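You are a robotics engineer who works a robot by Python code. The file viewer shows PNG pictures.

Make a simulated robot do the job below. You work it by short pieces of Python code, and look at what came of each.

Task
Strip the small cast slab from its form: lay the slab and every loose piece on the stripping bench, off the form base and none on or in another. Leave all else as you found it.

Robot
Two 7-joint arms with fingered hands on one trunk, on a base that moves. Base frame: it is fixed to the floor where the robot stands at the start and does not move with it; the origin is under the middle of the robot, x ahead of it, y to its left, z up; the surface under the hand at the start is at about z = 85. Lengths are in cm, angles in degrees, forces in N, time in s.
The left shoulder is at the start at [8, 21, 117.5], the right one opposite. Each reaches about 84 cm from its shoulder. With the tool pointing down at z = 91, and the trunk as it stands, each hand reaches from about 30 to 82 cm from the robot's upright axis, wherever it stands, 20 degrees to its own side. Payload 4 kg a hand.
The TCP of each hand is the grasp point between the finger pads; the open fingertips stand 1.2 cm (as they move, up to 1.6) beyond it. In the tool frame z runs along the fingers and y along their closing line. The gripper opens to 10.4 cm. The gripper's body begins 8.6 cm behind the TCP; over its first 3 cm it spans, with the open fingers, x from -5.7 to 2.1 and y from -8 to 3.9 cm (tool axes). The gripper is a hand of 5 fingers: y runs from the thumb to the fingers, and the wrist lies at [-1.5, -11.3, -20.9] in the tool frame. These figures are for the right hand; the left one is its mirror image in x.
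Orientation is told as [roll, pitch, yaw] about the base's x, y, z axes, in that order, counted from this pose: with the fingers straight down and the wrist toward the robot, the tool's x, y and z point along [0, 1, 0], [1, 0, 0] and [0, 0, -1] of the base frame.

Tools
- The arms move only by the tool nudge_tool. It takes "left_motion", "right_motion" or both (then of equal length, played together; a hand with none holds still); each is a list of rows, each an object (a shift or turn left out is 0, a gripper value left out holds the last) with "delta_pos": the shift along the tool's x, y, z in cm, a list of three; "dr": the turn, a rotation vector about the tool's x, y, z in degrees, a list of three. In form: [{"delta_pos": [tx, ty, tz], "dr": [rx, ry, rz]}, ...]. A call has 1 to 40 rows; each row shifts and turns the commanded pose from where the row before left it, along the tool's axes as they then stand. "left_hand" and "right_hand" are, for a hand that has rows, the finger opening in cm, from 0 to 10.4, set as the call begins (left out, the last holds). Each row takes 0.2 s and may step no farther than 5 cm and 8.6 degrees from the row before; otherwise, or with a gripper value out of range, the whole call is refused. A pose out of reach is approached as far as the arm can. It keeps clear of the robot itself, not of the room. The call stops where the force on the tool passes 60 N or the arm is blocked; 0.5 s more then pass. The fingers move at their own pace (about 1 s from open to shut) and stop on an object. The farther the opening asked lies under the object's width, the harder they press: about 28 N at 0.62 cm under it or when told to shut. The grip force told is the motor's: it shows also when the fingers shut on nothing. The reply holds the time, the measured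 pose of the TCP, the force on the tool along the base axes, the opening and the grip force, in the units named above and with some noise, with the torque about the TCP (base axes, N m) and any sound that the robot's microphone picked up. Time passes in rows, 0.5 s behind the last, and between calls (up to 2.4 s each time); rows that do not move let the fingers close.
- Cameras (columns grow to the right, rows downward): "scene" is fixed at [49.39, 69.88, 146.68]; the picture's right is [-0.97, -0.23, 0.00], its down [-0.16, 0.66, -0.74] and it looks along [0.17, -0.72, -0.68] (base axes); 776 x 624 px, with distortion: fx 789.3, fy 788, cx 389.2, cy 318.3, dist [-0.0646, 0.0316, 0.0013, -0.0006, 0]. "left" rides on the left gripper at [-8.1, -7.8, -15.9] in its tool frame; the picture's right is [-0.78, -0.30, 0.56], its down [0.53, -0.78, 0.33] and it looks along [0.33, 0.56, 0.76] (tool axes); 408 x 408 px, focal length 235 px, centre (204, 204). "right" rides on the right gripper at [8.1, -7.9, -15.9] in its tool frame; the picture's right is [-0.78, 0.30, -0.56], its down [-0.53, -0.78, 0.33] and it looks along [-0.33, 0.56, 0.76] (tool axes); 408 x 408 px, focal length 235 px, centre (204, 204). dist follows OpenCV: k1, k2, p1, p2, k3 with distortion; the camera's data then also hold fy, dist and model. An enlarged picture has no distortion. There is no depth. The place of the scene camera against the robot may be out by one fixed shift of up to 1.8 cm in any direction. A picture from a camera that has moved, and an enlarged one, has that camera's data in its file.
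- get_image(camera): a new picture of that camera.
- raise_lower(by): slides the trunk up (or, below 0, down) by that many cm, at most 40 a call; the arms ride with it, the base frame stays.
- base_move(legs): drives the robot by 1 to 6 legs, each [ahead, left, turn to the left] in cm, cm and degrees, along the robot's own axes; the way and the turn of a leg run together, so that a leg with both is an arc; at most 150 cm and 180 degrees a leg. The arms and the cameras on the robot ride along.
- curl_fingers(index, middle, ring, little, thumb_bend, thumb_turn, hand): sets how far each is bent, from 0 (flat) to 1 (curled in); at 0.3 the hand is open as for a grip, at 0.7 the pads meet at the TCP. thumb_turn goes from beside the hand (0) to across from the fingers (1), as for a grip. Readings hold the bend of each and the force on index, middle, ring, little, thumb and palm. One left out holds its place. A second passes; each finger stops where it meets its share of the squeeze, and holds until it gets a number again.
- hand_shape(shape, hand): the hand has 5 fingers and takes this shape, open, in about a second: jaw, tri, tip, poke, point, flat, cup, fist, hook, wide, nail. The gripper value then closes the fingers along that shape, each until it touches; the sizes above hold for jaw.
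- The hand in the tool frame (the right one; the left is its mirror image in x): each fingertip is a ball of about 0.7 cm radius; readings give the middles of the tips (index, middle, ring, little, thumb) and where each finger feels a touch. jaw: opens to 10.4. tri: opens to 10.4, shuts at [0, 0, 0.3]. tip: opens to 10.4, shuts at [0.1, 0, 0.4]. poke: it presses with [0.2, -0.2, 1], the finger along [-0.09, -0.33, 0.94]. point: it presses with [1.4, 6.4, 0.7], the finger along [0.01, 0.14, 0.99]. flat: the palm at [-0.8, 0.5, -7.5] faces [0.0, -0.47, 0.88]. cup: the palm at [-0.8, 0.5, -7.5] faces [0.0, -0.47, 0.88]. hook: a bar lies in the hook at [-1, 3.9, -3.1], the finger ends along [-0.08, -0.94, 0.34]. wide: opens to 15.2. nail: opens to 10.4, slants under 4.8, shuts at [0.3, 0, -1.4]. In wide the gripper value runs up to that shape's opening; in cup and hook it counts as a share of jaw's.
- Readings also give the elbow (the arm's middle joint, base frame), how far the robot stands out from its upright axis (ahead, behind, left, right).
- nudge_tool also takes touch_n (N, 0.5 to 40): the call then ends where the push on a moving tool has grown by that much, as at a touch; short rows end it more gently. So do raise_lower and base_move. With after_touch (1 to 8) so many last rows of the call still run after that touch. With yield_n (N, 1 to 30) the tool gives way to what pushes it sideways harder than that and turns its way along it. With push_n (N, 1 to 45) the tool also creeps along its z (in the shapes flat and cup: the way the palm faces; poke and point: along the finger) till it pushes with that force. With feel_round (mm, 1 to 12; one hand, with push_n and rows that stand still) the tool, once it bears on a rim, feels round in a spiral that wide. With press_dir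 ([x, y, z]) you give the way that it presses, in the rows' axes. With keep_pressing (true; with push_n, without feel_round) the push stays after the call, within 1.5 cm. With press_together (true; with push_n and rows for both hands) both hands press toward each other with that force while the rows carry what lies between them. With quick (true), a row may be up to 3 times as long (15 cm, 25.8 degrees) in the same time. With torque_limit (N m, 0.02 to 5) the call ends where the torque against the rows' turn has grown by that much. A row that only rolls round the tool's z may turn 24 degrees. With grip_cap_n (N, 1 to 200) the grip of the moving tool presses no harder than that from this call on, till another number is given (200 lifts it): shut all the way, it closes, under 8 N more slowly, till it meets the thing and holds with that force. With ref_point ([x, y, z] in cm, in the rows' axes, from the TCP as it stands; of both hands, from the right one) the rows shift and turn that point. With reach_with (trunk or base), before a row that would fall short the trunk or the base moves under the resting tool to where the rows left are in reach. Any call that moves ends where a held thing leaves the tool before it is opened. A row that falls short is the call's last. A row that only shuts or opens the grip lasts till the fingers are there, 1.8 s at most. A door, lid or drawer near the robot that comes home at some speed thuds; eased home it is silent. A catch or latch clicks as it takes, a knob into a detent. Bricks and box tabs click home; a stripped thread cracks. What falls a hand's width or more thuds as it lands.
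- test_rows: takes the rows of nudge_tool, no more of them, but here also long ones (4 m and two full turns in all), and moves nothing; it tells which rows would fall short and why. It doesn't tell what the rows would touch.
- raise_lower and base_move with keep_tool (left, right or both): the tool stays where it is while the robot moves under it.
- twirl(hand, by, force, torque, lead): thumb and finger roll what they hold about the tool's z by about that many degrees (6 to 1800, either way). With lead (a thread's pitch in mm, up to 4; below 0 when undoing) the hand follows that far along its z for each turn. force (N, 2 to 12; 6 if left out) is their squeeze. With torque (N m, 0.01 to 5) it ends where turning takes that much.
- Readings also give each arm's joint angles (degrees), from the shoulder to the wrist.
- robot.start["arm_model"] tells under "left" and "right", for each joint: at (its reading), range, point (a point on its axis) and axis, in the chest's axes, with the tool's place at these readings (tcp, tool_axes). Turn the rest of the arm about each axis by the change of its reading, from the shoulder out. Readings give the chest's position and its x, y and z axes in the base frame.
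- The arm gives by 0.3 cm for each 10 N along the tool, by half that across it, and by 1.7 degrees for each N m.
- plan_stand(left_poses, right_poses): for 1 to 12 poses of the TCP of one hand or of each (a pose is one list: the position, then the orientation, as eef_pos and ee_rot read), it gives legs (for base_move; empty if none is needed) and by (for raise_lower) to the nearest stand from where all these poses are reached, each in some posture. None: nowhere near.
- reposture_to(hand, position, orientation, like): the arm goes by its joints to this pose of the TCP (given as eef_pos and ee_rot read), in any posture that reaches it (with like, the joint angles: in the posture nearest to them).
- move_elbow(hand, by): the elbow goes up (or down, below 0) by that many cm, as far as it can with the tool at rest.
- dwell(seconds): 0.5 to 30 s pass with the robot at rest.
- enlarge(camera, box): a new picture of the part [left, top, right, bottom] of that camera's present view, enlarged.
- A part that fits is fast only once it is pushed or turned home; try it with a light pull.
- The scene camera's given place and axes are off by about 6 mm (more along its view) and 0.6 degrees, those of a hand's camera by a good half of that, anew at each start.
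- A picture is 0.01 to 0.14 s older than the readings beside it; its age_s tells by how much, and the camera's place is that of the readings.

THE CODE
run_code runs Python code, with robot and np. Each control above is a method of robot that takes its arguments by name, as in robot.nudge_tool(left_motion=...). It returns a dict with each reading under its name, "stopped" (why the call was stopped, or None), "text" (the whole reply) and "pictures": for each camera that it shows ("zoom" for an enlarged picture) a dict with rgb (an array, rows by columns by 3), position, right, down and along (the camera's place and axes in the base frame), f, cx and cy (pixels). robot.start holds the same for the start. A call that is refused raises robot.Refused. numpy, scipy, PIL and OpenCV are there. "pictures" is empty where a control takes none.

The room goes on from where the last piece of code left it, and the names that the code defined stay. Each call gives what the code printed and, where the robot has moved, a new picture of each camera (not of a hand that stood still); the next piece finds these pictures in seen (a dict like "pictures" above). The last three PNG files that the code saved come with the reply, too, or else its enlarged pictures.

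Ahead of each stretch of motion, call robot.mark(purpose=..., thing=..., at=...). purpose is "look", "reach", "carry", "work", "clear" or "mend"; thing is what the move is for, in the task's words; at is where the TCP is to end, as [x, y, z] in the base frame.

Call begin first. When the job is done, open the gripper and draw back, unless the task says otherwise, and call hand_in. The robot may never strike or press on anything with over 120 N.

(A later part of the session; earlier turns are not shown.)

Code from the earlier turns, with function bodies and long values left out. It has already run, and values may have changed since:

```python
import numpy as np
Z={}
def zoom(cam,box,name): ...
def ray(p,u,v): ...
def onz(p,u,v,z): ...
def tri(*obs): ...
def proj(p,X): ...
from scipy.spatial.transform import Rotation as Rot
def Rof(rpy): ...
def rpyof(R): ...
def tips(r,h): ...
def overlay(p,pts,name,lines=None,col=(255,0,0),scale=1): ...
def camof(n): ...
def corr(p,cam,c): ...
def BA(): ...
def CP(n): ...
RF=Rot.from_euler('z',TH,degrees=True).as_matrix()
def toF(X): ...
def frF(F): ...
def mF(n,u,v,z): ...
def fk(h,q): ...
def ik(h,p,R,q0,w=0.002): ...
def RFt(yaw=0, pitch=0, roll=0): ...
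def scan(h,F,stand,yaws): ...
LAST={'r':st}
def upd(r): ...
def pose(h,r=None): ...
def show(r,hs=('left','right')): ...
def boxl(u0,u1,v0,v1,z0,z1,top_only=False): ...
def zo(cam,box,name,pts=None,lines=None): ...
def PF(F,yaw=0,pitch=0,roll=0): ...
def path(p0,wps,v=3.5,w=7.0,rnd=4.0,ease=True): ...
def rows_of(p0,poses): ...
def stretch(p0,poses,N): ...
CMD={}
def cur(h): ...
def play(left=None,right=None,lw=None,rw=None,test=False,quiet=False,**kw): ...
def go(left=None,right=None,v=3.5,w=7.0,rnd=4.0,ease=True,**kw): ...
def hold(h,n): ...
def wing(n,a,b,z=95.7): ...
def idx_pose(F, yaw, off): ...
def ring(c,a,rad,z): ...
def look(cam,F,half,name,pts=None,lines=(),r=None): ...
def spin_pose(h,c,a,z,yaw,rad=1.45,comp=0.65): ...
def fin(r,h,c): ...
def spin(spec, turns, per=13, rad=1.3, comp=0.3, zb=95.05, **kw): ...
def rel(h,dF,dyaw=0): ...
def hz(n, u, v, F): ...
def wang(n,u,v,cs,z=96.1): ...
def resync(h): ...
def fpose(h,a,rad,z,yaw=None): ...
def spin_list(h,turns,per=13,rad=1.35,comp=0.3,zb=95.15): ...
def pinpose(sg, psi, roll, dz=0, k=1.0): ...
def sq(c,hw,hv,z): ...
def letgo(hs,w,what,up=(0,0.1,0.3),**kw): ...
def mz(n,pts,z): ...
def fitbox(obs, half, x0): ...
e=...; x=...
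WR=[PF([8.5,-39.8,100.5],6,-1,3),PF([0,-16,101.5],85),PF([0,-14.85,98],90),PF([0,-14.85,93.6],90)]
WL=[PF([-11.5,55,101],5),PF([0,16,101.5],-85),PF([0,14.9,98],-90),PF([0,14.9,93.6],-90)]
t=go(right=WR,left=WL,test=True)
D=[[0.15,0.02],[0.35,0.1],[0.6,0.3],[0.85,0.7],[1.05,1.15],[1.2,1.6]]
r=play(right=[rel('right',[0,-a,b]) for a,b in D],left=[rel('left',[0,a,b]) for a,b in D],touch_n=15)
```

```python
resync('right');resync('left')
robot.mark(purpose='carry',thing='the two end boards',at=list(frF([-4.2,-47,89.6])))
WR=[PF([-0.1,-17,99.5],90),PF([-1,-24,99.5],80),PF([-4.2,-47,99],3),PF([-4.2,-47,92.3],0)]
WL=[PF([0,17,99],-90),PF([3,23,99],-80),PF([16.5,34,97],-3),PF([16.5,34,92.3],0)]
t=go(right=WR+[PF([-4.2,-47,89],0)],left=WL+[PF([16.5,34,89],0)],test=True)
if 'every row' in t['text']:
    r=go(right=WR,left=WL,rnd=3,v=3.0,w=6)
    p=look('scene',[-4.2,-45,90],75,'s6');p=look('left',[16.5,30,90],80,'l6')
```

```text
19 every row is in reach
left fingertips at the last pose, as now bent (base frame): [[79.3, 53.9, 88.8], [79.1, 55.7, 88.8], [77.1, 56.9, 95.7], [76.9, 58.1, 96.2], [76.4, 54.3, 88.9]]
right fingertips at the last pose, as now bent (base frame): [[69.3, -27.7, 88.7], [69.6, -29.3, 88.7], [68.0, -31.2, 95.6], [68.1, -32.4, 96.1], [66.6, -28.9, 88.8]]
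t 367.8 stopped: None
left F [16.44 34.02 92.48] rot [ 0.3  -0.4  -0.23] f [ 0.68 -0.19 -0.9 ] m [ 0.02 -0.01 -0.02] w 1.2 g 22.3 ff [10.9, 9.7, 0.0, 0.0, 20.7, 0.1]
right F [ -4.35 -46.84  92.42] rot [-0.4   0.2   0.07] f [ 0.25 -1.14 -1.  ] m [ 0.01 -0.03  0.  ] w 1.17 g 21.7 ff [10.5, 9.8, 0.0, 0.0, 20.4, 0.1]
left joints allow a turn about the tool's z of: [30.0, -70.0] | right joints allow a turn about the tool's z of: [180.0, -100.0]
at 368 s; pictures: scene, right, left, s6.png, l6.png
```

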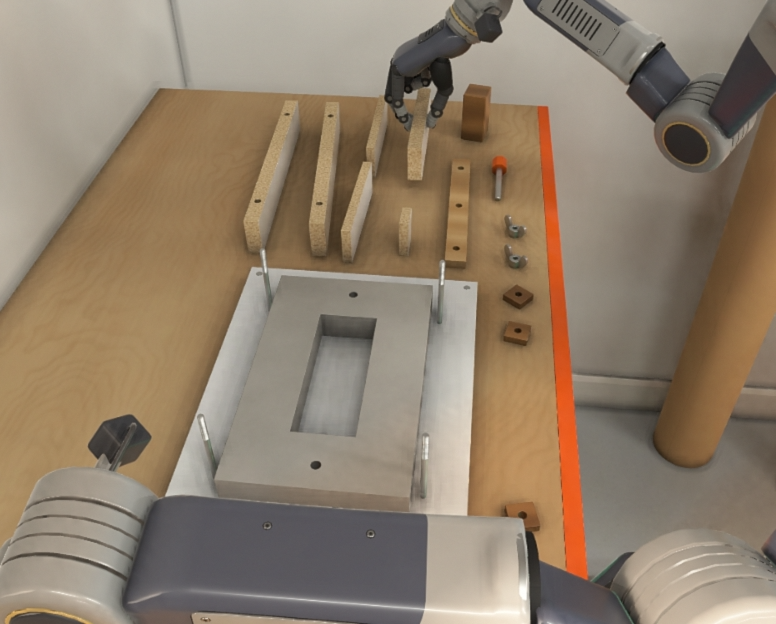

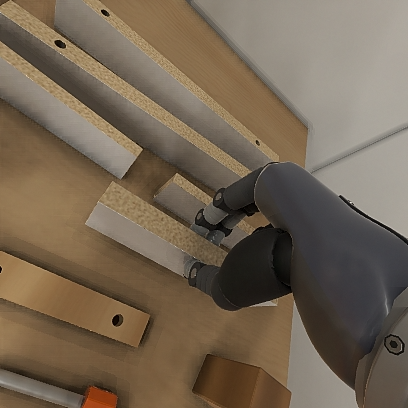

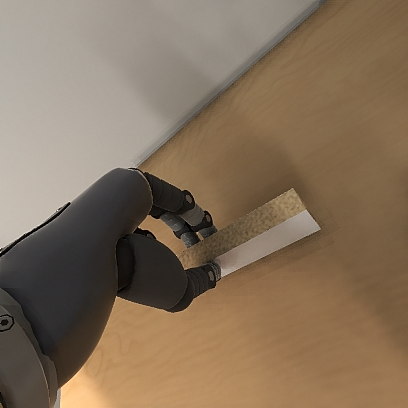

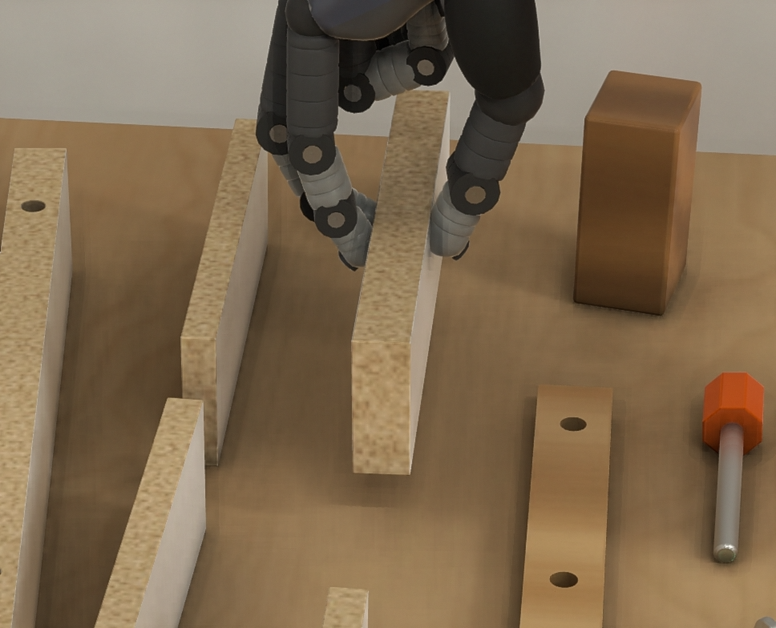

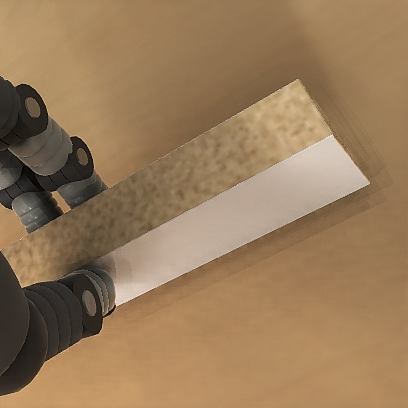

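```python
resync('right');resync('left')
r=go(right=[PF([-4.3,-46.9,90.3],0)],left=[PF([16.5,34,90.4],0)],v=1.0,quiet=True)
resync('right');resync('left')
r=go(right=[PF([-4.3,-46.9,89.15],0)],left=[PF([16.5,34,89.25],0)],v=0.35,ease=False,touch_n=4)
zoom('scene',[180,250,480,510],'s8');p=look('left',[16.5,30,88],80,'l6');p=look('scene',[-4.2,-45,88],75,'s6')
```

```text
t 370.7 stopped: stopped in row 4 (right hand): the force on the tool changed by as much as was asked; the commanded pose now lies on the row's line, as far along as the tool got
left F [16.47 34.22 89.51] rot [ 0.   -0.1  -0.03] f [-0.05  0.41 -1.1 ] m [ 0.02 -0.   -0.01] w 1.18 g 22.0 ff [10.9, 9.8, 0.1, 0.0, 20.7, 0.0]
right F [ -4.44 -46.83  89.34] rot [ 0.2  -0.2  -0.33] f [0.42 0.14 0.4 ] m [-0.   -0.03 -0.03] w 1.17 g 21.8 ff [10.8, 9.9, 0.0, 0.1, 20.5, 0.0]
left joints allow a turn about the tool's z of: [30.0, -70.0] | right joints allow a turn about the tool's z of: [170.0, -90.0] | stopped in row 4 (right hand): the force on the tool changed by as much as was asked; the commanded pose now lies on the row's line, as far along as the tool got
at 371 s; pictures: scene, right, left, s8.png, l6.png, s6.png
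```

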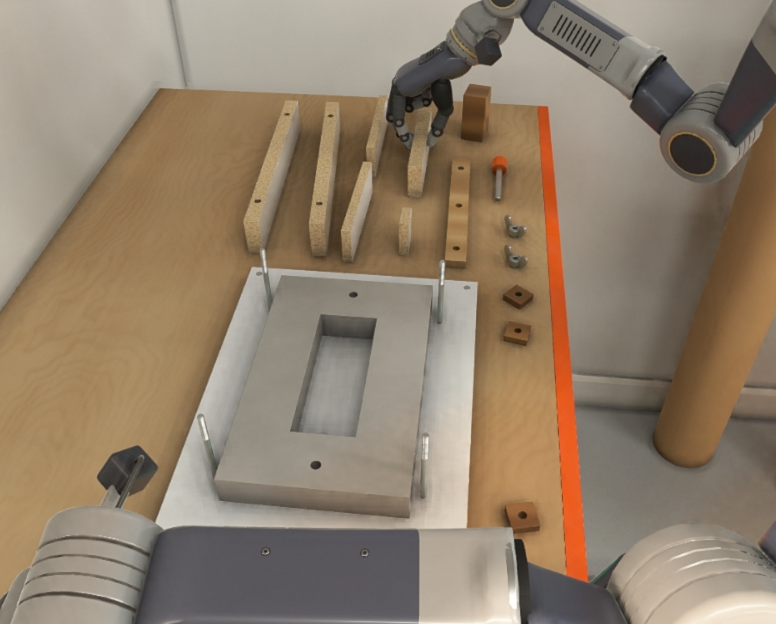

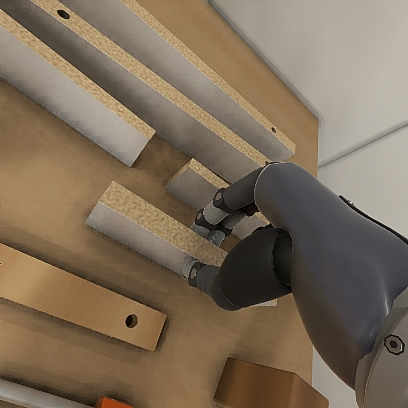

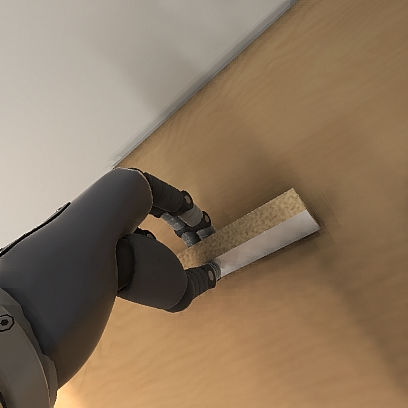

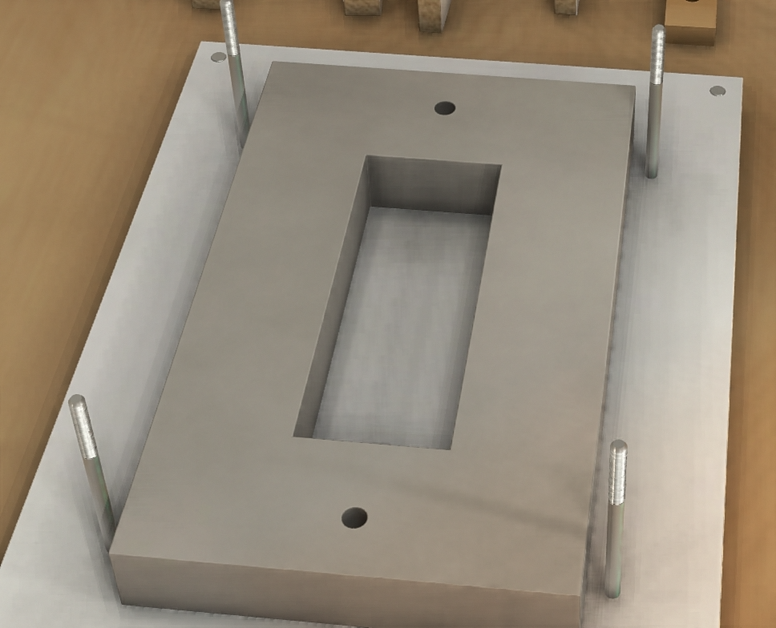

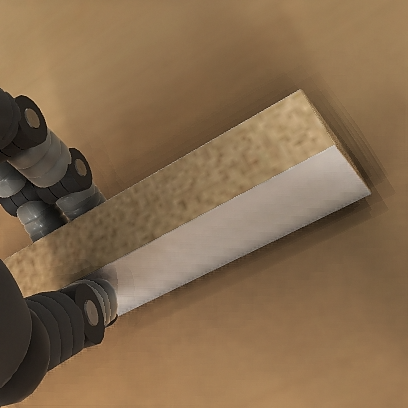

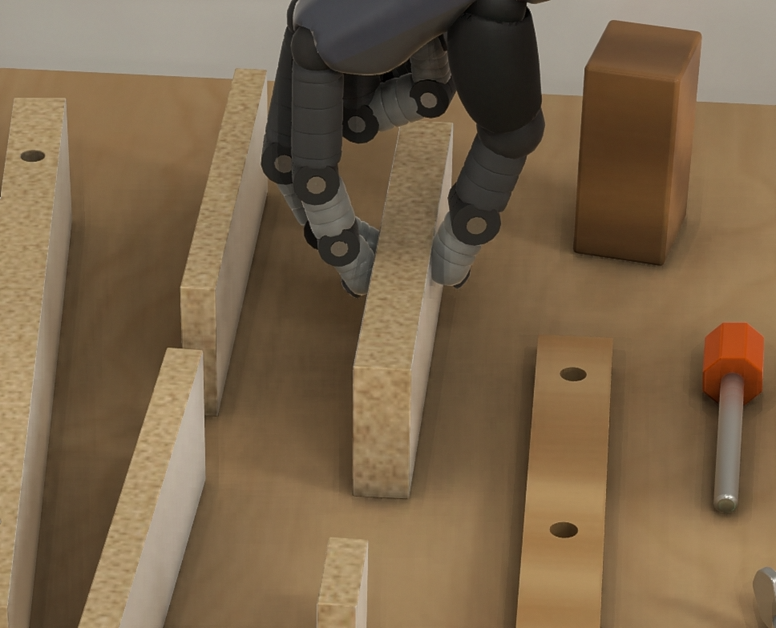

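```python
print('bottom',mF('s8',121,603,86.8),'h',hz('s8',110,553,mF('s8',121,603,86.8)),hz('s8',366,155,mF('s8',370,206,86.8)))
print(mz('s8',[(110,553),(582,595),(635,86),(273,62),(366,155),(502,165),(450,450),(293,437),(444,108),(354,518)],89.85))
resync('right');resync('left')
r=play(left=[rel('left',[0,0,-0.12])],quiet=True)
r=letgo(['right','left'],3.6,'the two end boards')
r=go(right=[rel('right',[0,0,3.5])],left=[rel('left',[0,0,3.5])],v=2.0,ease=False,quiet=True)
robot.mark(purpose='reach',thing='the slab',at=list(frF([0,-10.9,88.9])))
WR=[PF([-4,-45,100],5),PF([0,-15,101.5],85),PF([0,-10.9,98],90),PF([0,-10.9,92.2],90)]
WL=[PF([15.5,33,100],-5),PF([0,15,101.5],-85),PF([0,10.9,98],-90),PF([0,10.9,92.2],-90)]
t=go(right=WR+[PF([0,-10.9,88.8],90)],left=WL+[PF([0,10.9,88.8],-90)],test=True)
if 'every row' in t['text']:
    r=go(right=WR,left=WL,rnd=4,lw=8.4,rw=8.4)
    SL=sq([0,0],8.5,14.05,89.9)+sq([0,0],2.95,7.95,89.9)
    p=look('right',[0,-11,90],80,'r6',tips(r,'right')[[0,1]],SL)
    p=look('left',[0,11,90],80,'l6',tips(r,'left')[[0,1]],SL)
```

```text
bottom [ 8.61 14.01 86.8 ] h 89.87498800768748 89.93286999838591
[[  8.56  13.97  89.85]
 [ -8.58  13.95  89.85]
 [ -8.5  -14.16  89.85]
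 [  8.55 -14.15  89.85]
 [  3.07  -8.17  89.85]
 [ -3.03  -8.14  89.85]
 [ -3.01   7.98  89.85]
 [  3.06   7.98  89.85]
 [  0.07 -11.7   89.85]
 [  0.06  11.5   89.85]]
19 every row is in reach
left fingertips at the last pose, as now bent (base frame): [[64.1, 26.6, 88.4], [65.9, 26.8, 88.4], [67.0, 30.2, 94.4], [68.1, 30.4, 95.0], [64.4, 31.9, 88.5]]
right fingertips at the last pose, as now bent (base frame): [[66.3, 10.0, 88.5], [67.9, 10.2, 88.5], [70.1, 7.3, 94.4], [71.3, 7.3, 95.0], [67.8, 4.9, 88.6]]
t 378.2 stopped: None
left F [-0.02 10.81 92.19] rot [  0.     0.2  -89.83] f [-0.15 -0.38 -1.2 ] m [-0.01  0.    0.04] w 8.54 g 0.0 ff [0.1, 0.0, 0.1, 0.0, 0.0, 0.0]
right F [  0.06 -10.79  92.05] rot [ 0.2  -0.5  90.27] f [ 0.38  0.55 -0.3 ] m [0.02 0.01 0.02] w 8.34 g 0.0 ff [0.0, 0.0, 0.0, 0.1, 0.1, 0.0]
left joints allow a turn about the tool's z of: [90.0, -160.0] | right joints allow a turn about the tool's z of: [250.0, -90.0]
at 378 s; pictures: scene, right, left, r6.png, l6.png
```

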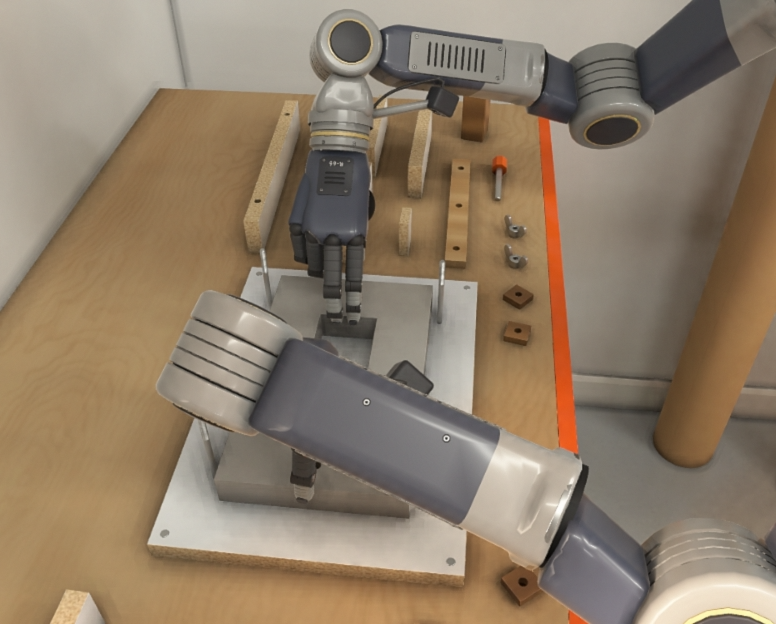

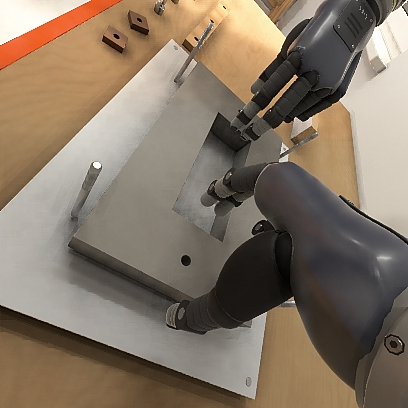

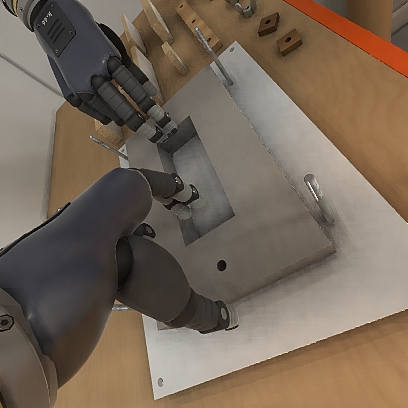

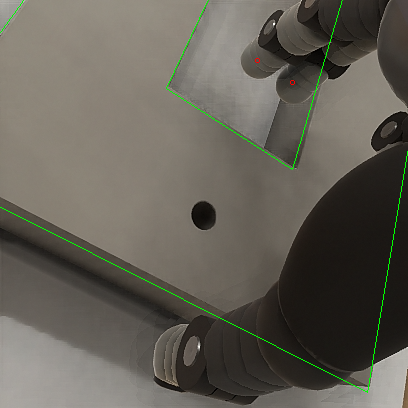

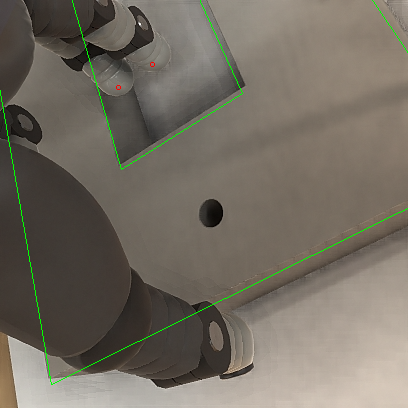

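```python
resync('right');resync('left')
r=go(right=[PF([0.05,-10.85,88.7],90)],left=[PF([0,10.8,88.7],-90)],v=1.0,touch_n=4)
if not r['stopped']:
    r=play(right=hold('right',4),left=hold('left',4),rw=0,lw=0,grip_cap_n=200)
    print(toF(tips(r,'right'))[[0,1,4]],toF(tips(r,'left'))[[0,1,4]])
    robot.mark(purpose='work',thing='the slab',at=list(frF([0,10.8,89.8])))
    r=play(left=[rel('left',[0,0,z]) for z in [0.15,0.35,0.55,0.75,0.95,1.15]],right=[rel('right',[0,0,z]) for z in [0,0,0.05,0.1,0.2,0.3]],touch_n=30)
    print(toF(tips(r,'right'))[[0,1,4]],toF(tips(r,'left'))[[0,1,4]])
    p=look('right',[0,-11,89],80,'r6');p=look('left',[0,11,89],80,'l6');p=look('scene',[0,14,88],110,'s6')
```

```text
t 380.3 stopped: None
left F [ 0.02 10.79 88.78] rot [ -0.1    0.   -90.33] f [-0.01 -0.1   0.5 ] m [-0.01  0.02 -0.02] w 8.54 g 0.1 ff [0.2, 0.0, 0.0, 0.0, 0.0, 0.0]
right F [ -0.17 -10.97  88.99] rot [ 0.1   0.2  90.27] f [-0.24  0.44  0.3 ] m [-0.04  0.01 -0.01] w 8.34 g 0.0 ff [0.1, 0.1, 0.1, 0.0, 0.0, 0.0]
left joints allow a turn about the tool's z of: [70.0, -240.0] | right joints allow a turn about the tool's z of: [240.0, -70.0]
t 383.3 stopped: None
left F [-0.01 10.73 88.8 ] rot [  0.1   -0.3  -90.33] f [-1.22  2.18 -0.3 ] m [ 0.04 -0.01 -0.01] w 4.7 g 28.1 ff [13.5, 13.6, 0.1, 0.0, 28.6, 0.0]
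right F [ -0.18 -10.92  89.01] rot [ 0.1   0.3  90.37] f [-0.25  1.14  1.6 ] m [0.   0.02 0.05] w 4.81 g 28.1 ff [14.8, 14.7, 0.1, 0.1, 27.6, 0.0]
left joints allow a turn about the tool's z of: [70.0, -240.0] | right joints allow a turn about the tool's z of: [240.0, -70.0]
[[ -1.08  -7.43  88.56]
 [  0.73  -7.44  88.57]
 [ -0.18 -14.24  88.74]] [[-0.84  7.59 88.41]
 [ 0.84  7.59 88.41]
 [-0.03 14.52 88.5 ]]
t 385.0 stopped: None
left F [ 0.1  10.95 89.36] rot [ -0.1   -0.1  -90.33] f [  0.05  -1.12 -16.1 ] m [0.17 0.01 0.  ] w 4.6 g 28.3 ff [14.3, 13.1, 0.0, 0.0, 26.5, 0.1]
right F [ -0.17 -11.05  89.15] rot [ 0.3  -0.1  90.07] f [ 0.2   1.49 -3.5 ] m [ 0.24 -0.    0.  ] w 4.72 g 28.1 ff [14.5, 14.0, 0.0, 0.0, 26.8, 0.0]
left joints allow a turn about the tool's z of: [70.0, -240.0] | right joints allow a turn about the tool's z of: [240.0, -70.0]
[[ -1.06  -7.55  88.73]
 [  0.75  -7.58  88.73]
 [ -0.2  -14.37  88.85]] [[-0.87  7.84 88.91]
 [ 0.95  7.82 88.95]
 [ 0.08 14.75 89.07]]
at 385 s; pictures: scene, right, left, r6.png, l6.png, s6.png
```

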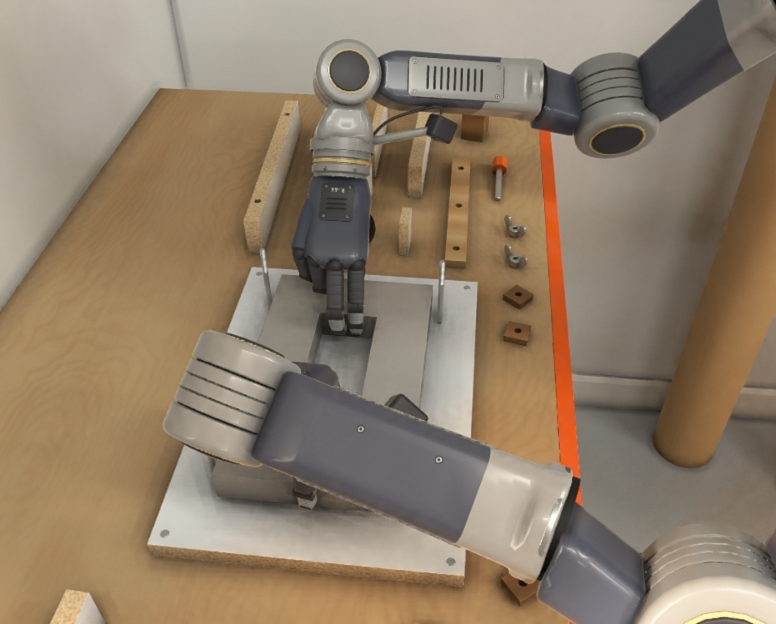

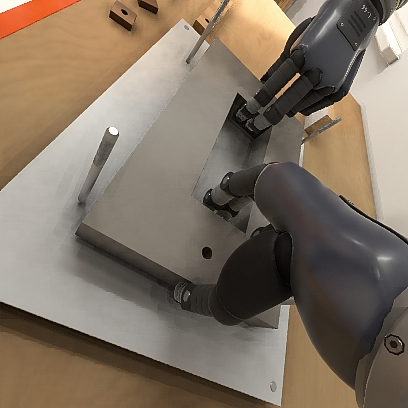

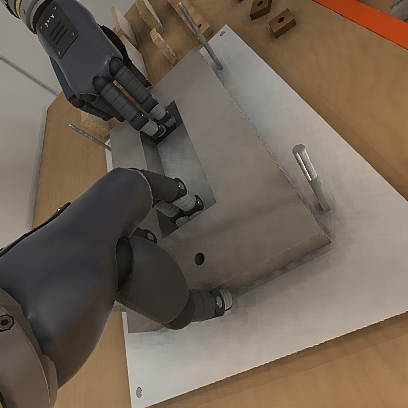

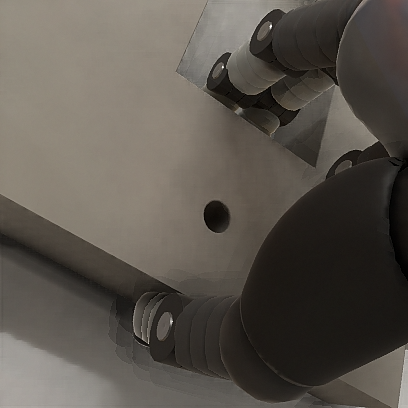

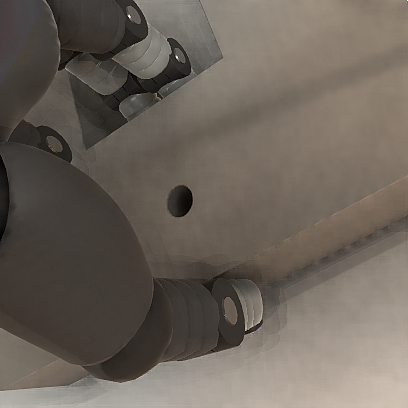

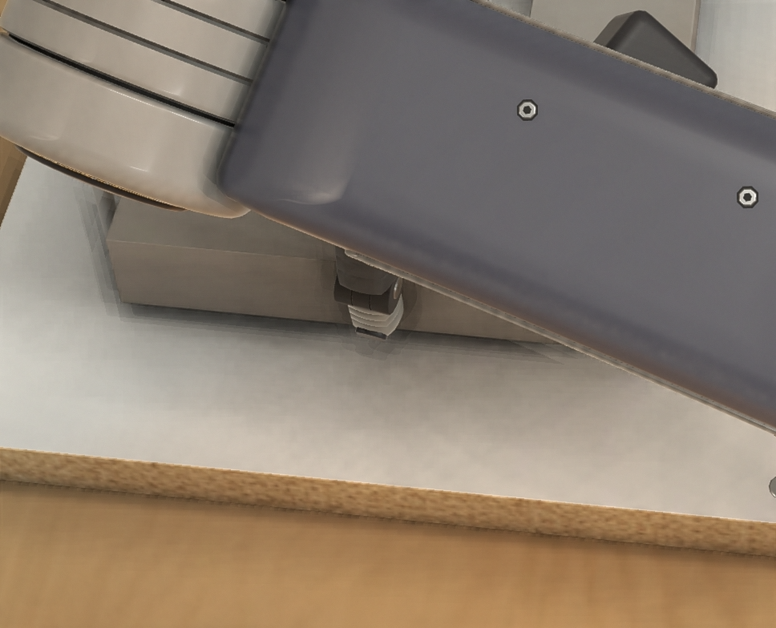

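```python
print('left' in CMD,'right' in CMD)
robot.mark(purpose='carry',thing='the slab',at=list(frF([1.5,26.3,87.2])))
r=play(left=[rel('left',[0,0,z]) for z in [0,0.05,0.15,0.4,0.8,1.2,1.6]],right=[rel('right',[0,0,z]) for z in [0.25,0.55,0.9,1.25,1.65,2.05,2.45]],touch_n=25)
print(r['right_fingertips'],r['left_fingertips'])
def inhand(tag):
    for h,box in (('right',[130,160,290,320]),('left',[120,160,280,320])): zoom(h,box,h[0]+tag)
inhand('h1');p=look('scene',[0,14,89],110,'s6')
```

```text
True True
t 387.5 stopped: None
left F [-0.11 10.79 91.62] rot [ -0.3   -0.3  -90.13] f [  0.54  -0.48 -13.6 ] m [-0.17 -0.01 -0.01] w 4.53 g 28.2 ff [14.2, 13.2, 0.0, 0.0, 26.7, 0.0]
right F [ -0.07 -10.94  91.74] rot [ 0.2   0.4  90.17] f [  0.39   1.36 -14.7 ] m [ 0.02  0.06 -0.04] w 4.68 g 28.2 ff [13.7, 13.5, 0.1, 0.1, 26.5, 0.1]
left joints allow a turn about the tool's z of: [90.0, -250.0] | right joints allow a turn about the tool's z of: [250.0, -90.0]
[[0.88, 3.5, 0.43], [-0.93, 3.47, 0.42], [-2.52, -0.38, -6.56], [-3.66, -0.53, -7.08], [-0.1, -3.38, 0.31]] [[-0.83, 3.12, 0.41], [0.87, 3.13, 0.41], [2.46, -0.56, -6.48], [3.69, -0.59, -6.94], [-0.04, -3.8, 0.28]]
at 388 s; pictures: scene, right, left, rh1.png, lh1.png, s6.png
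```

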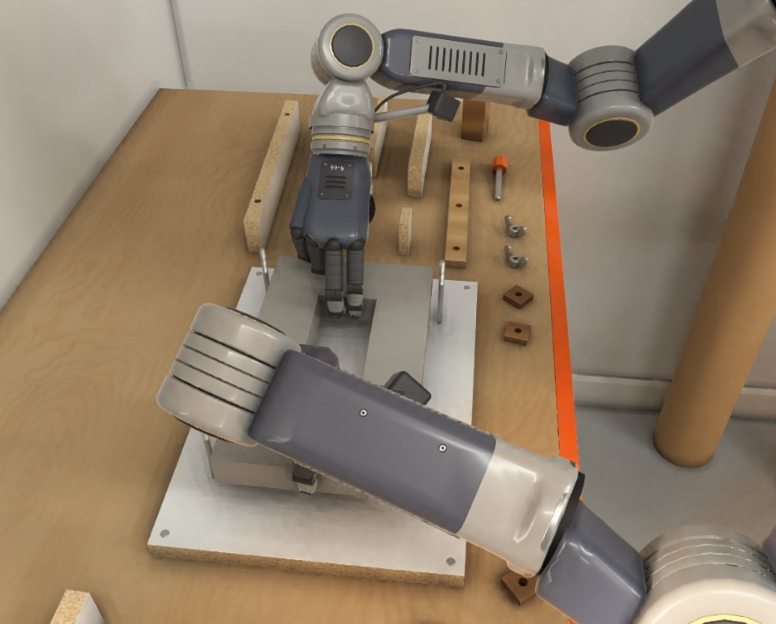

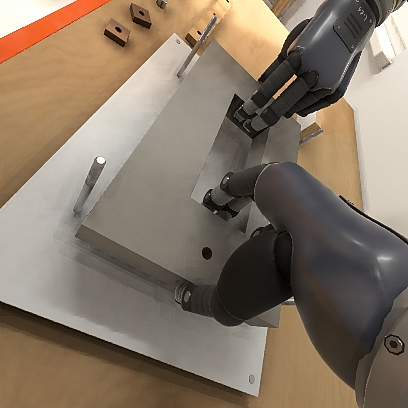

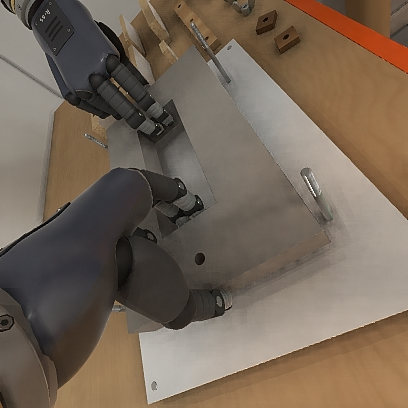

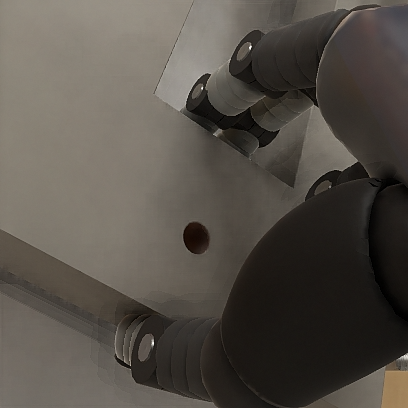

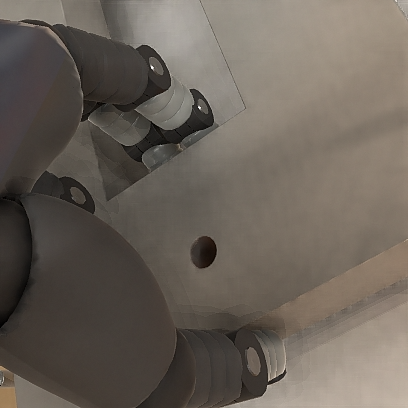

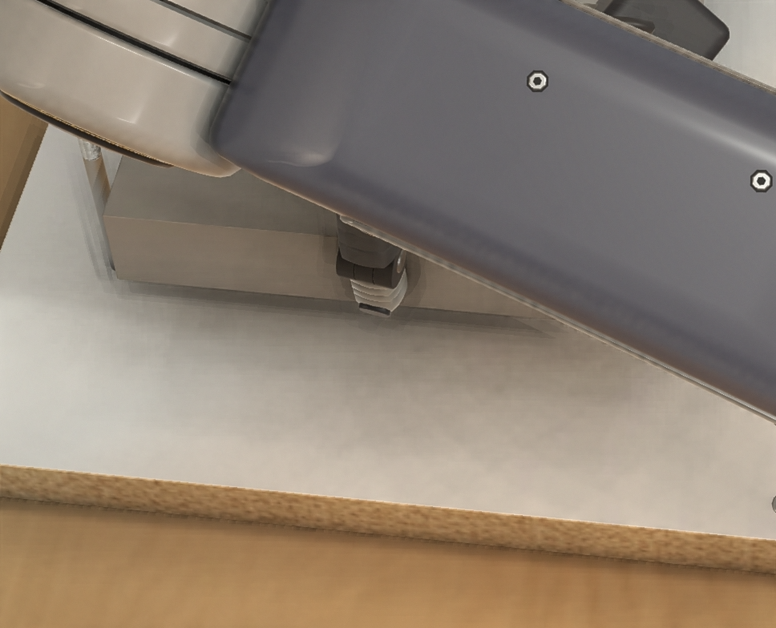

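```python
def handcam(h,F,yaw):
    p,R=PF(F,yaw);s=-1 if h=='left' else 1
    return dict(position=p+R@np.array([8.1*s,-7.8,-15.9]),right=R@np.array([-0.78,0.30*s,-0.56*s]),down=R@np.array([-0.53*s,-0.78,0.33]),along=R@np.array([-0.33*s,0.56,0.76]),f=235,cx=204,cy=204)
pc=handcam('left',[-9.3,10.6,95.1],54.8)
print('rack feet',[toF(onz(pc,u,v,0)) for u,v in [(88,123),(48,197),(78,400)]],'top',toF(onz(pc,12,72,80)))
r=LAST['r'];print(r['stands out'],toF(r['left_elbow']),toF(r['right_elbow']))
for dv,du in [(10,1.5),(14,1.5),(18,1.5)]:
    a=rel('left',[du,dv,7.5]);b=rel('right',[du,dv,7.5]);c2=rel('left',[du,dv,-4.8]);d2=rel('right',[du,dv,-4.8])
    t=go(left=[rel('left',[0,0,7.5]),a,c2],right=[rel('right',[0,0,7.5]),b,d2],test=True)
```

```text
rack feet [array([ 31.28, 331.26,   0.  ]), array([-74.31, 327.76,   0.  ]), array([-147.95,  111.85,    0.  ])] top [ 37.69 370.65  80.  ]
[60.2, 27.0, 39.0, 37.4] [-26.96  32.04 106.2 ] [-27.08 -30.15 105.39]
10 every row is in reach
left fingertips at the last pose, as now bent (base frame): [[64.4, 36.1, 86.2], [66.1, 36.3, 86.2], [67.2, 40.1, 93.1], [68.4, 40.4, 93.6], [64.3, 43.0, 86.3]]
right fingertips at the last pose, as now bent (base frame): [[66.3, 21.0, 86.4], [68.0, 21.2, 86.4], [70.2, 17.6, 93.4], [71.4, 17.7, 93.9], [68.2, 14.3, 86.5]]
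11 every row is in reach
left fingertips at the last pose, as now bent (base frame): [[63.9, 40.1, 86.2], [65.6, 40.3, 86.2], [66.7, 44.1, 93.1], [67.9, 44.3, 93.6], [63.8, 47.0, 86.3]]
right fingertips at the last pose, as now bent (base frame): [[65.7, 25.0, 86.4], [67.5, 25.2, 86.4], [69.6, 21.6, 93.4], [70.8, 21.7, 93.9], [67.6, 18.3, 86.5]]
12 every row is in reach
left fingertips at the last pose, as now bent (base frame): [[63.4, 44.0, 86.2], [65.1, 44.2, 86.2], [66.2, 48.0, 93.1], [67.4, 48.3, 93.6], [63.3, 50.9, 86.3]]
right fingertips at the last pose, as now bent (base frame): [[65.2, 28.9, 86.3], [67.0, 29.2, 86.3], [69.1, 25.6, 93.4], [70.3, 25.6, 93.9], [67.1, 22.2, 86.5]]
at 388 s; pictures: scene
```

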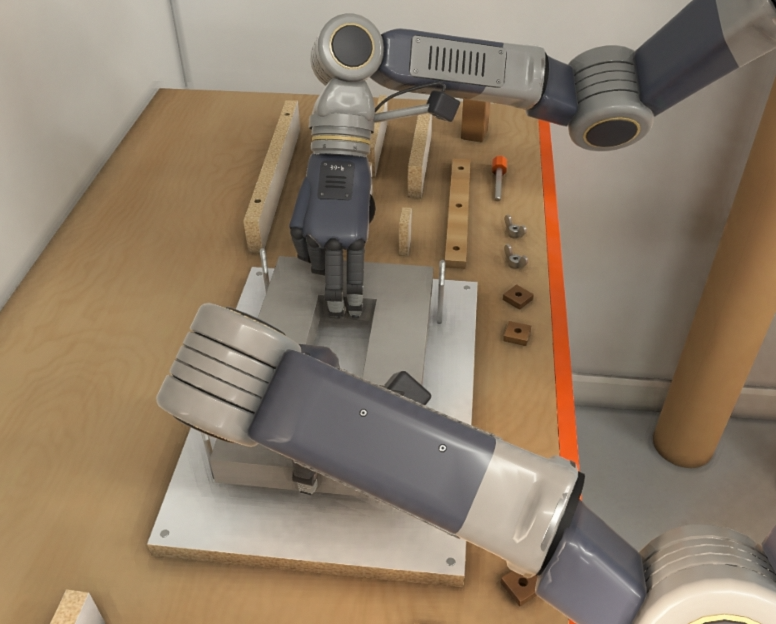

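```python
robot.mark(purpose='carry',thing='the slab',at=list(frF([1.5,26.8,87.2])))
r=upd(robot.raise_lower(by=8));show(r)
ok=not r['stopped'] and r['left_wrist_force'][2]<-10 and r['right_wrist_force'][2]<-10
inhand('h2')
if ok:
    r=upd(robot.base_move(legs=[[1.5,37.7,0]]));show(r);print(r['robot x, y, heading'])
    inhand('h3')
CMD.clear()
```

```text
t 389.1 stopped: None
left F [ 0.02 10.72 99.37] rot [ -0.3   -0.3  -90.13] f [  0.25  -1.85 -13.1 ] m [-0.21 -0.    0.  ] w 4.52 g 28.4 ff [14.4, 13.5, 0.1, 0.0, 26.5, 0.0]
right F [  0.05 -11.07  99.53] rot [ 0.2   0.4  90.17] f [ -0.31   2.16 -14.4 ] m [-0.01  0.01  0.  ] w 4.68 g 28.4 ff [13.8, 13.9, 0.0, 0.0, 26.1, 0.0]
t 392.1 stopped: None
left F [ 1.18 48.69 99.38] rot [ -0.3   -0.4  -90.13] f [  0.45  -1.17 -12.2 ] m [-0.2  -0.02 -0.02] w 4.53 g 27.9 ff [13.7, 14.6, 0.0, 0.1, 27.2, 0.1]
right F [ 1.22 26.79 99.61] rot [ 0.1   0.5  90.47] f [  0.3    1.47 -14.7 ] m [-0.05  0.03  0.04] w 4.68 g 27.7 ff [14.2, 13.6, 0.0, 0.0, 26.3, 0.0]
[8.69, 48.76, 8.4]
at 392 s; pictures: scene, right, left, lh2.png, rh3.png, lh3.png
```

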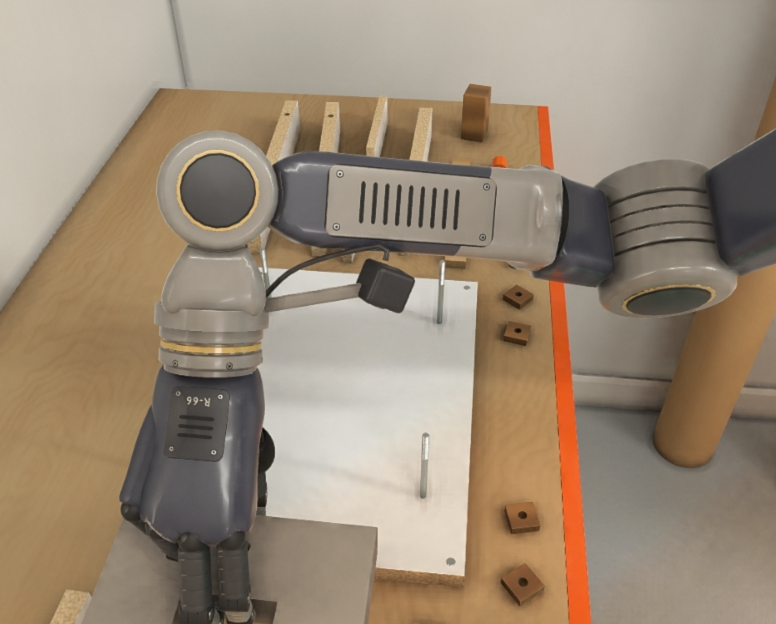

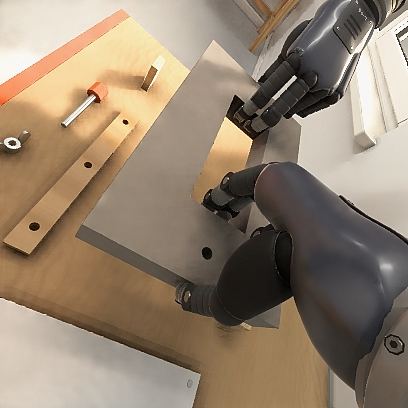

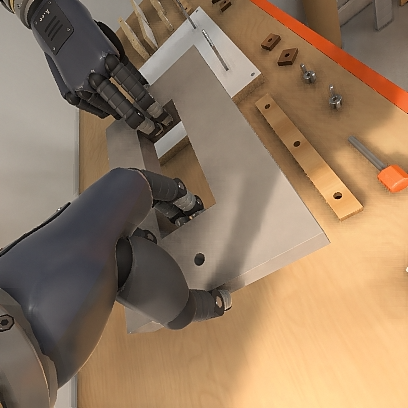

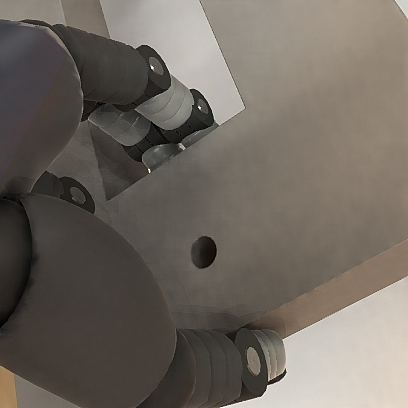

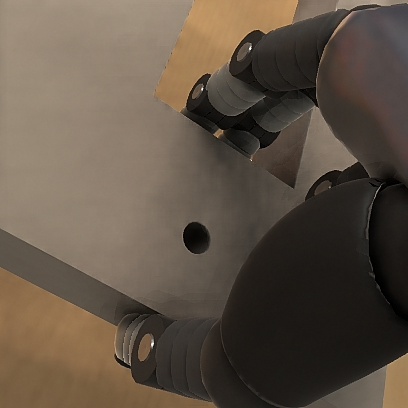

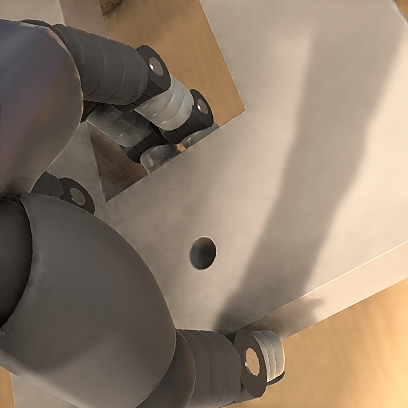

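```python
r=upd(robot.raise_lower(by=-11.2));show(r)
if not r['stopped']:
    resync('left');resync('right')
    r=play(left=[rel('left',[0,0,-z]) for z in np.arange(0.2,1.9,0.2)],right=[rel('right',[0,0,-z]) for z in np.arange(0.2,1.9,0.2)],touch_n=13)
    inhand('h4')
```

```text
t 394.0 stopped: None
left F [ 1.18 48.55 88.25] rot [ -0.3   -0.3  -90.13] f [ -0.52  -0.13 -12.3 ] m [-0.13  0.01 -0.02] w 4.52 g 27.4 ff [13.3, 14.5, 0.1, 0.1, 27.5, 0.0]
right F [ 1.11 26.83 88.54] rot [ 0.    0.4  90.37] f [ -0.47   0.27 -13.9 ] m [0.   0.01 0.05] w 4.68 g 28.0 ff [13.9, 13.0, 0.0, 0.0, 26.5, 0.0]
t 396.2 stopped: None
left F [ 1.22 48.48 86.88] rot [ -0.1   -0.2  -89.93] f [ 1.74  0.17 -0.7 ] m [-0.09  0.01  0.04] w 4.58 g 28.2 ff [13.7, 14.1, 0.1, 0.1, 28.2, 0.1]
right F [ 1.22 26.79 87.14] rot [-0.1   0.3  90.27] f [ 1.74  0.17 -4.6 ] m [0.04 0.   0.  ] w 4.64 g 28.0 ff [13.9, 13.4, 0.0, 0.0, 27.1, 0.0]
left joints allow a turn about the tool's z of: [70.0, -240.0] | right joints allow a turn about the tool's z of: [240.0, -80.0]
at 396 s; pictures: scene, right, left, rh4.png, lh4.png
```

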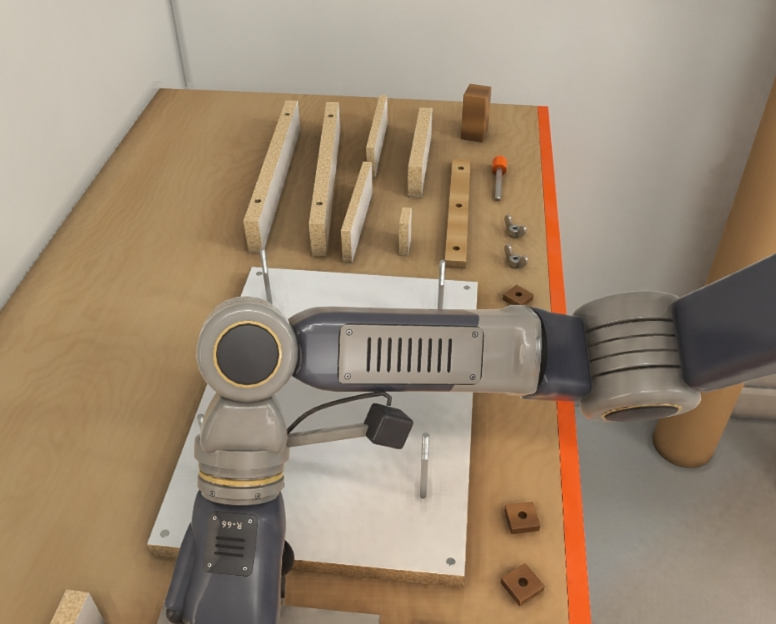

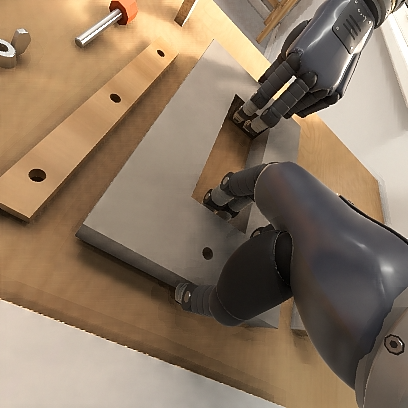

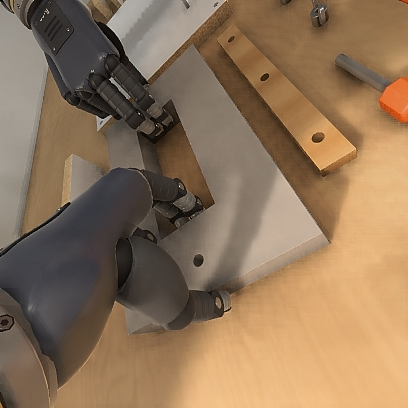

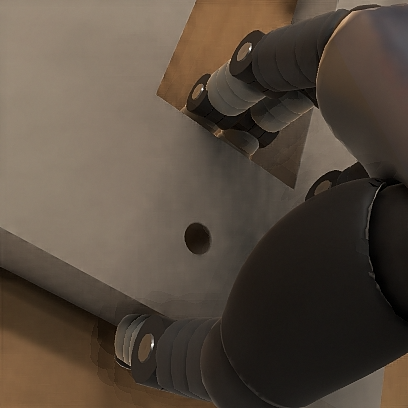

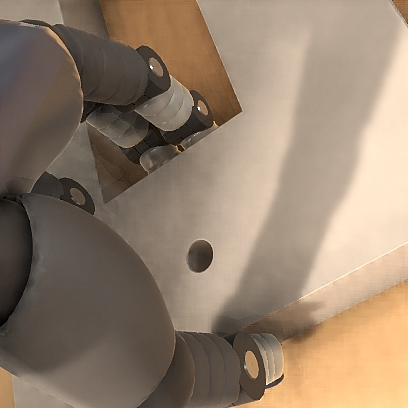

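```python
r=play(right=[rel('right',[0,0,-0.14])],left=hold('left',1),quiet=True)
robot.mark(purpose='clear',thing='the slab',at=list(frF([-10,24,108])))
r=play(right=hold('right',3)+[rel('right',[0,0,0.2])],left=hold('left',3)+[rel('left',[0,0,0.2])],rw=8.4,lw=8.4)
resync('left');resync('right')
WR=[rel('right',[0,0,9]),PF([-10,23,108],60)]
WL=[rel('left',[0,0,9]),PF([-10,53,108],-60)]
r=go(right=WR,left=WL,rnd=4)
zoom('scene',[130,60,600,624],'s8')
```

```text
t 400.8 stopped: None
left F [ 1.07 48.67 86.57] rot [ -0.3   -0.3  -89.93] f [-0.41 -0.05 -1.2 ] m [ 0.01 -0.02 -0.02] w 8.41 g 0.1 ff [0.0, 0.0, 0.1, 0.0, 0.0, 0.0]
right F [ 1.2  26.82 86.82] rot [-0.1   0.2  90.27] f [ 0.75 -0.4   0.7 ] m [0.03 0.04 0.  ] w 8.43 g 0.0 ff [0.0, 0.0, 0.0, 0.1, 0.1, 0.0]
left joints allow a turn about the tool's z of: [70.0, -240.0] | right joints allow a turn about the tool's z of: [240.0, -80.0]
t 403.1 stopped: None
left F [ -9.98  52.82 107.95] rot [  0.2   -0.1  -60.23] f [-0.2   0.03  0.1 ] m [-0.02  0.01 -0.03] w 8.41 g 0.1 ff [0.0, 0.0, 0.1, 0.1, 0.0, 0.0]
right F [ -9.81  22.97 107.96] rot [ 0.1   0.1  59.87] f [ 0.61  0.02 -0.2 ] m [-0.02  0.03 -0.02] w 8.43 g 0.1 ff [0.1, 0.1, 0.1, 0.1, 0.1, 0.0]
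left joints allow a turn about the tool's z of: [160.0, -150.0] | right joints allow a turn about the tool's z of: [150.0, -150.0]
at 403 s; pictures: scene, right, left, s8.png
```

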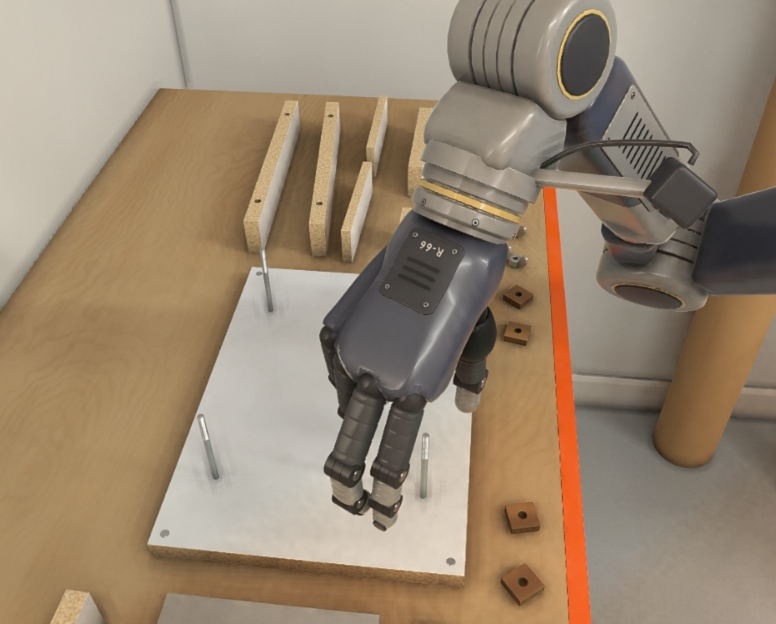

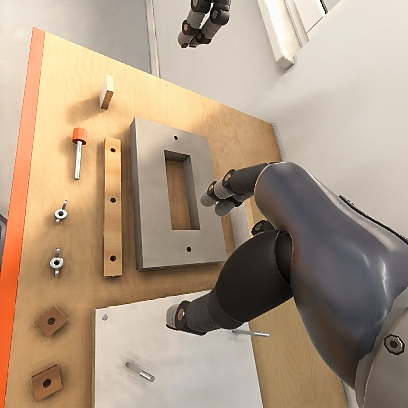

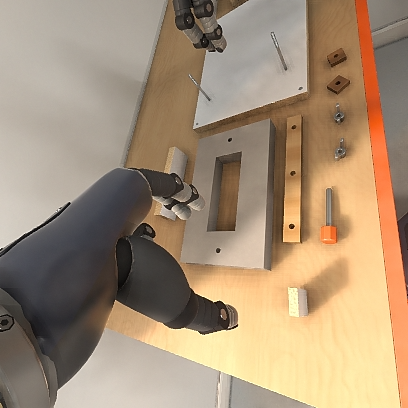

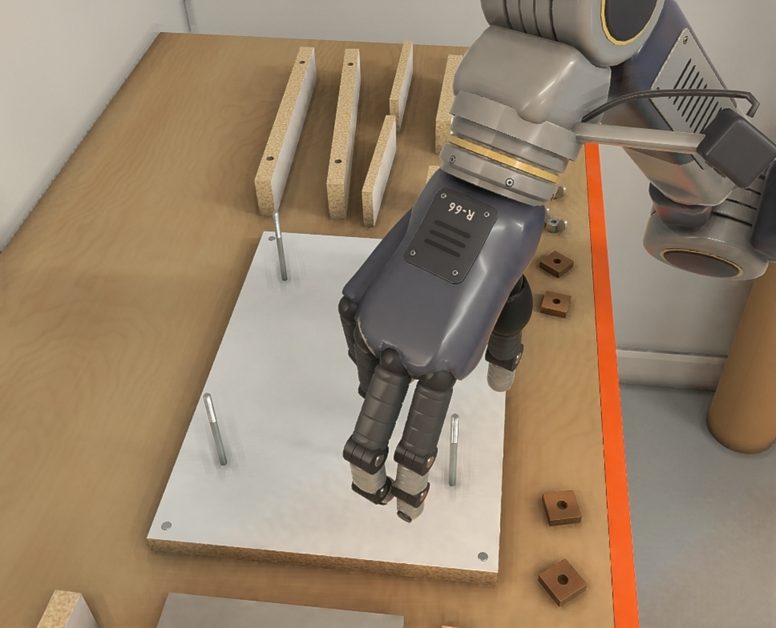

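```python
zoom('left',[145,90,370,325],'l9');zoom('right',[30,60,250,290],'r9');zoom('left',[170,0,370,140],'l10');
```

```text
at 403 s; pictures: l9.png, r9.png, l10.png
```

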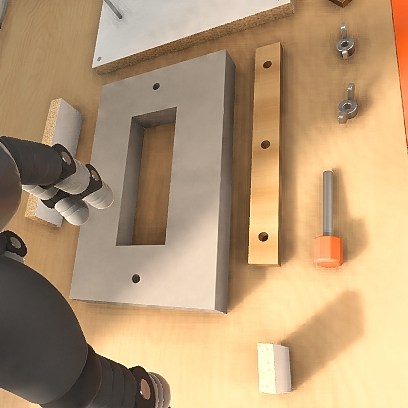

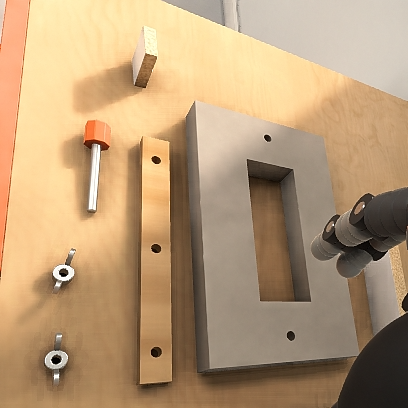

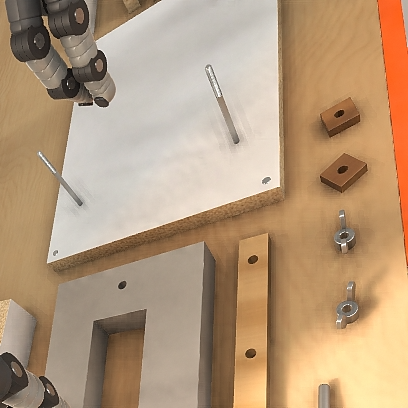

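Request:
hand_in()

```text
Handed in.
```

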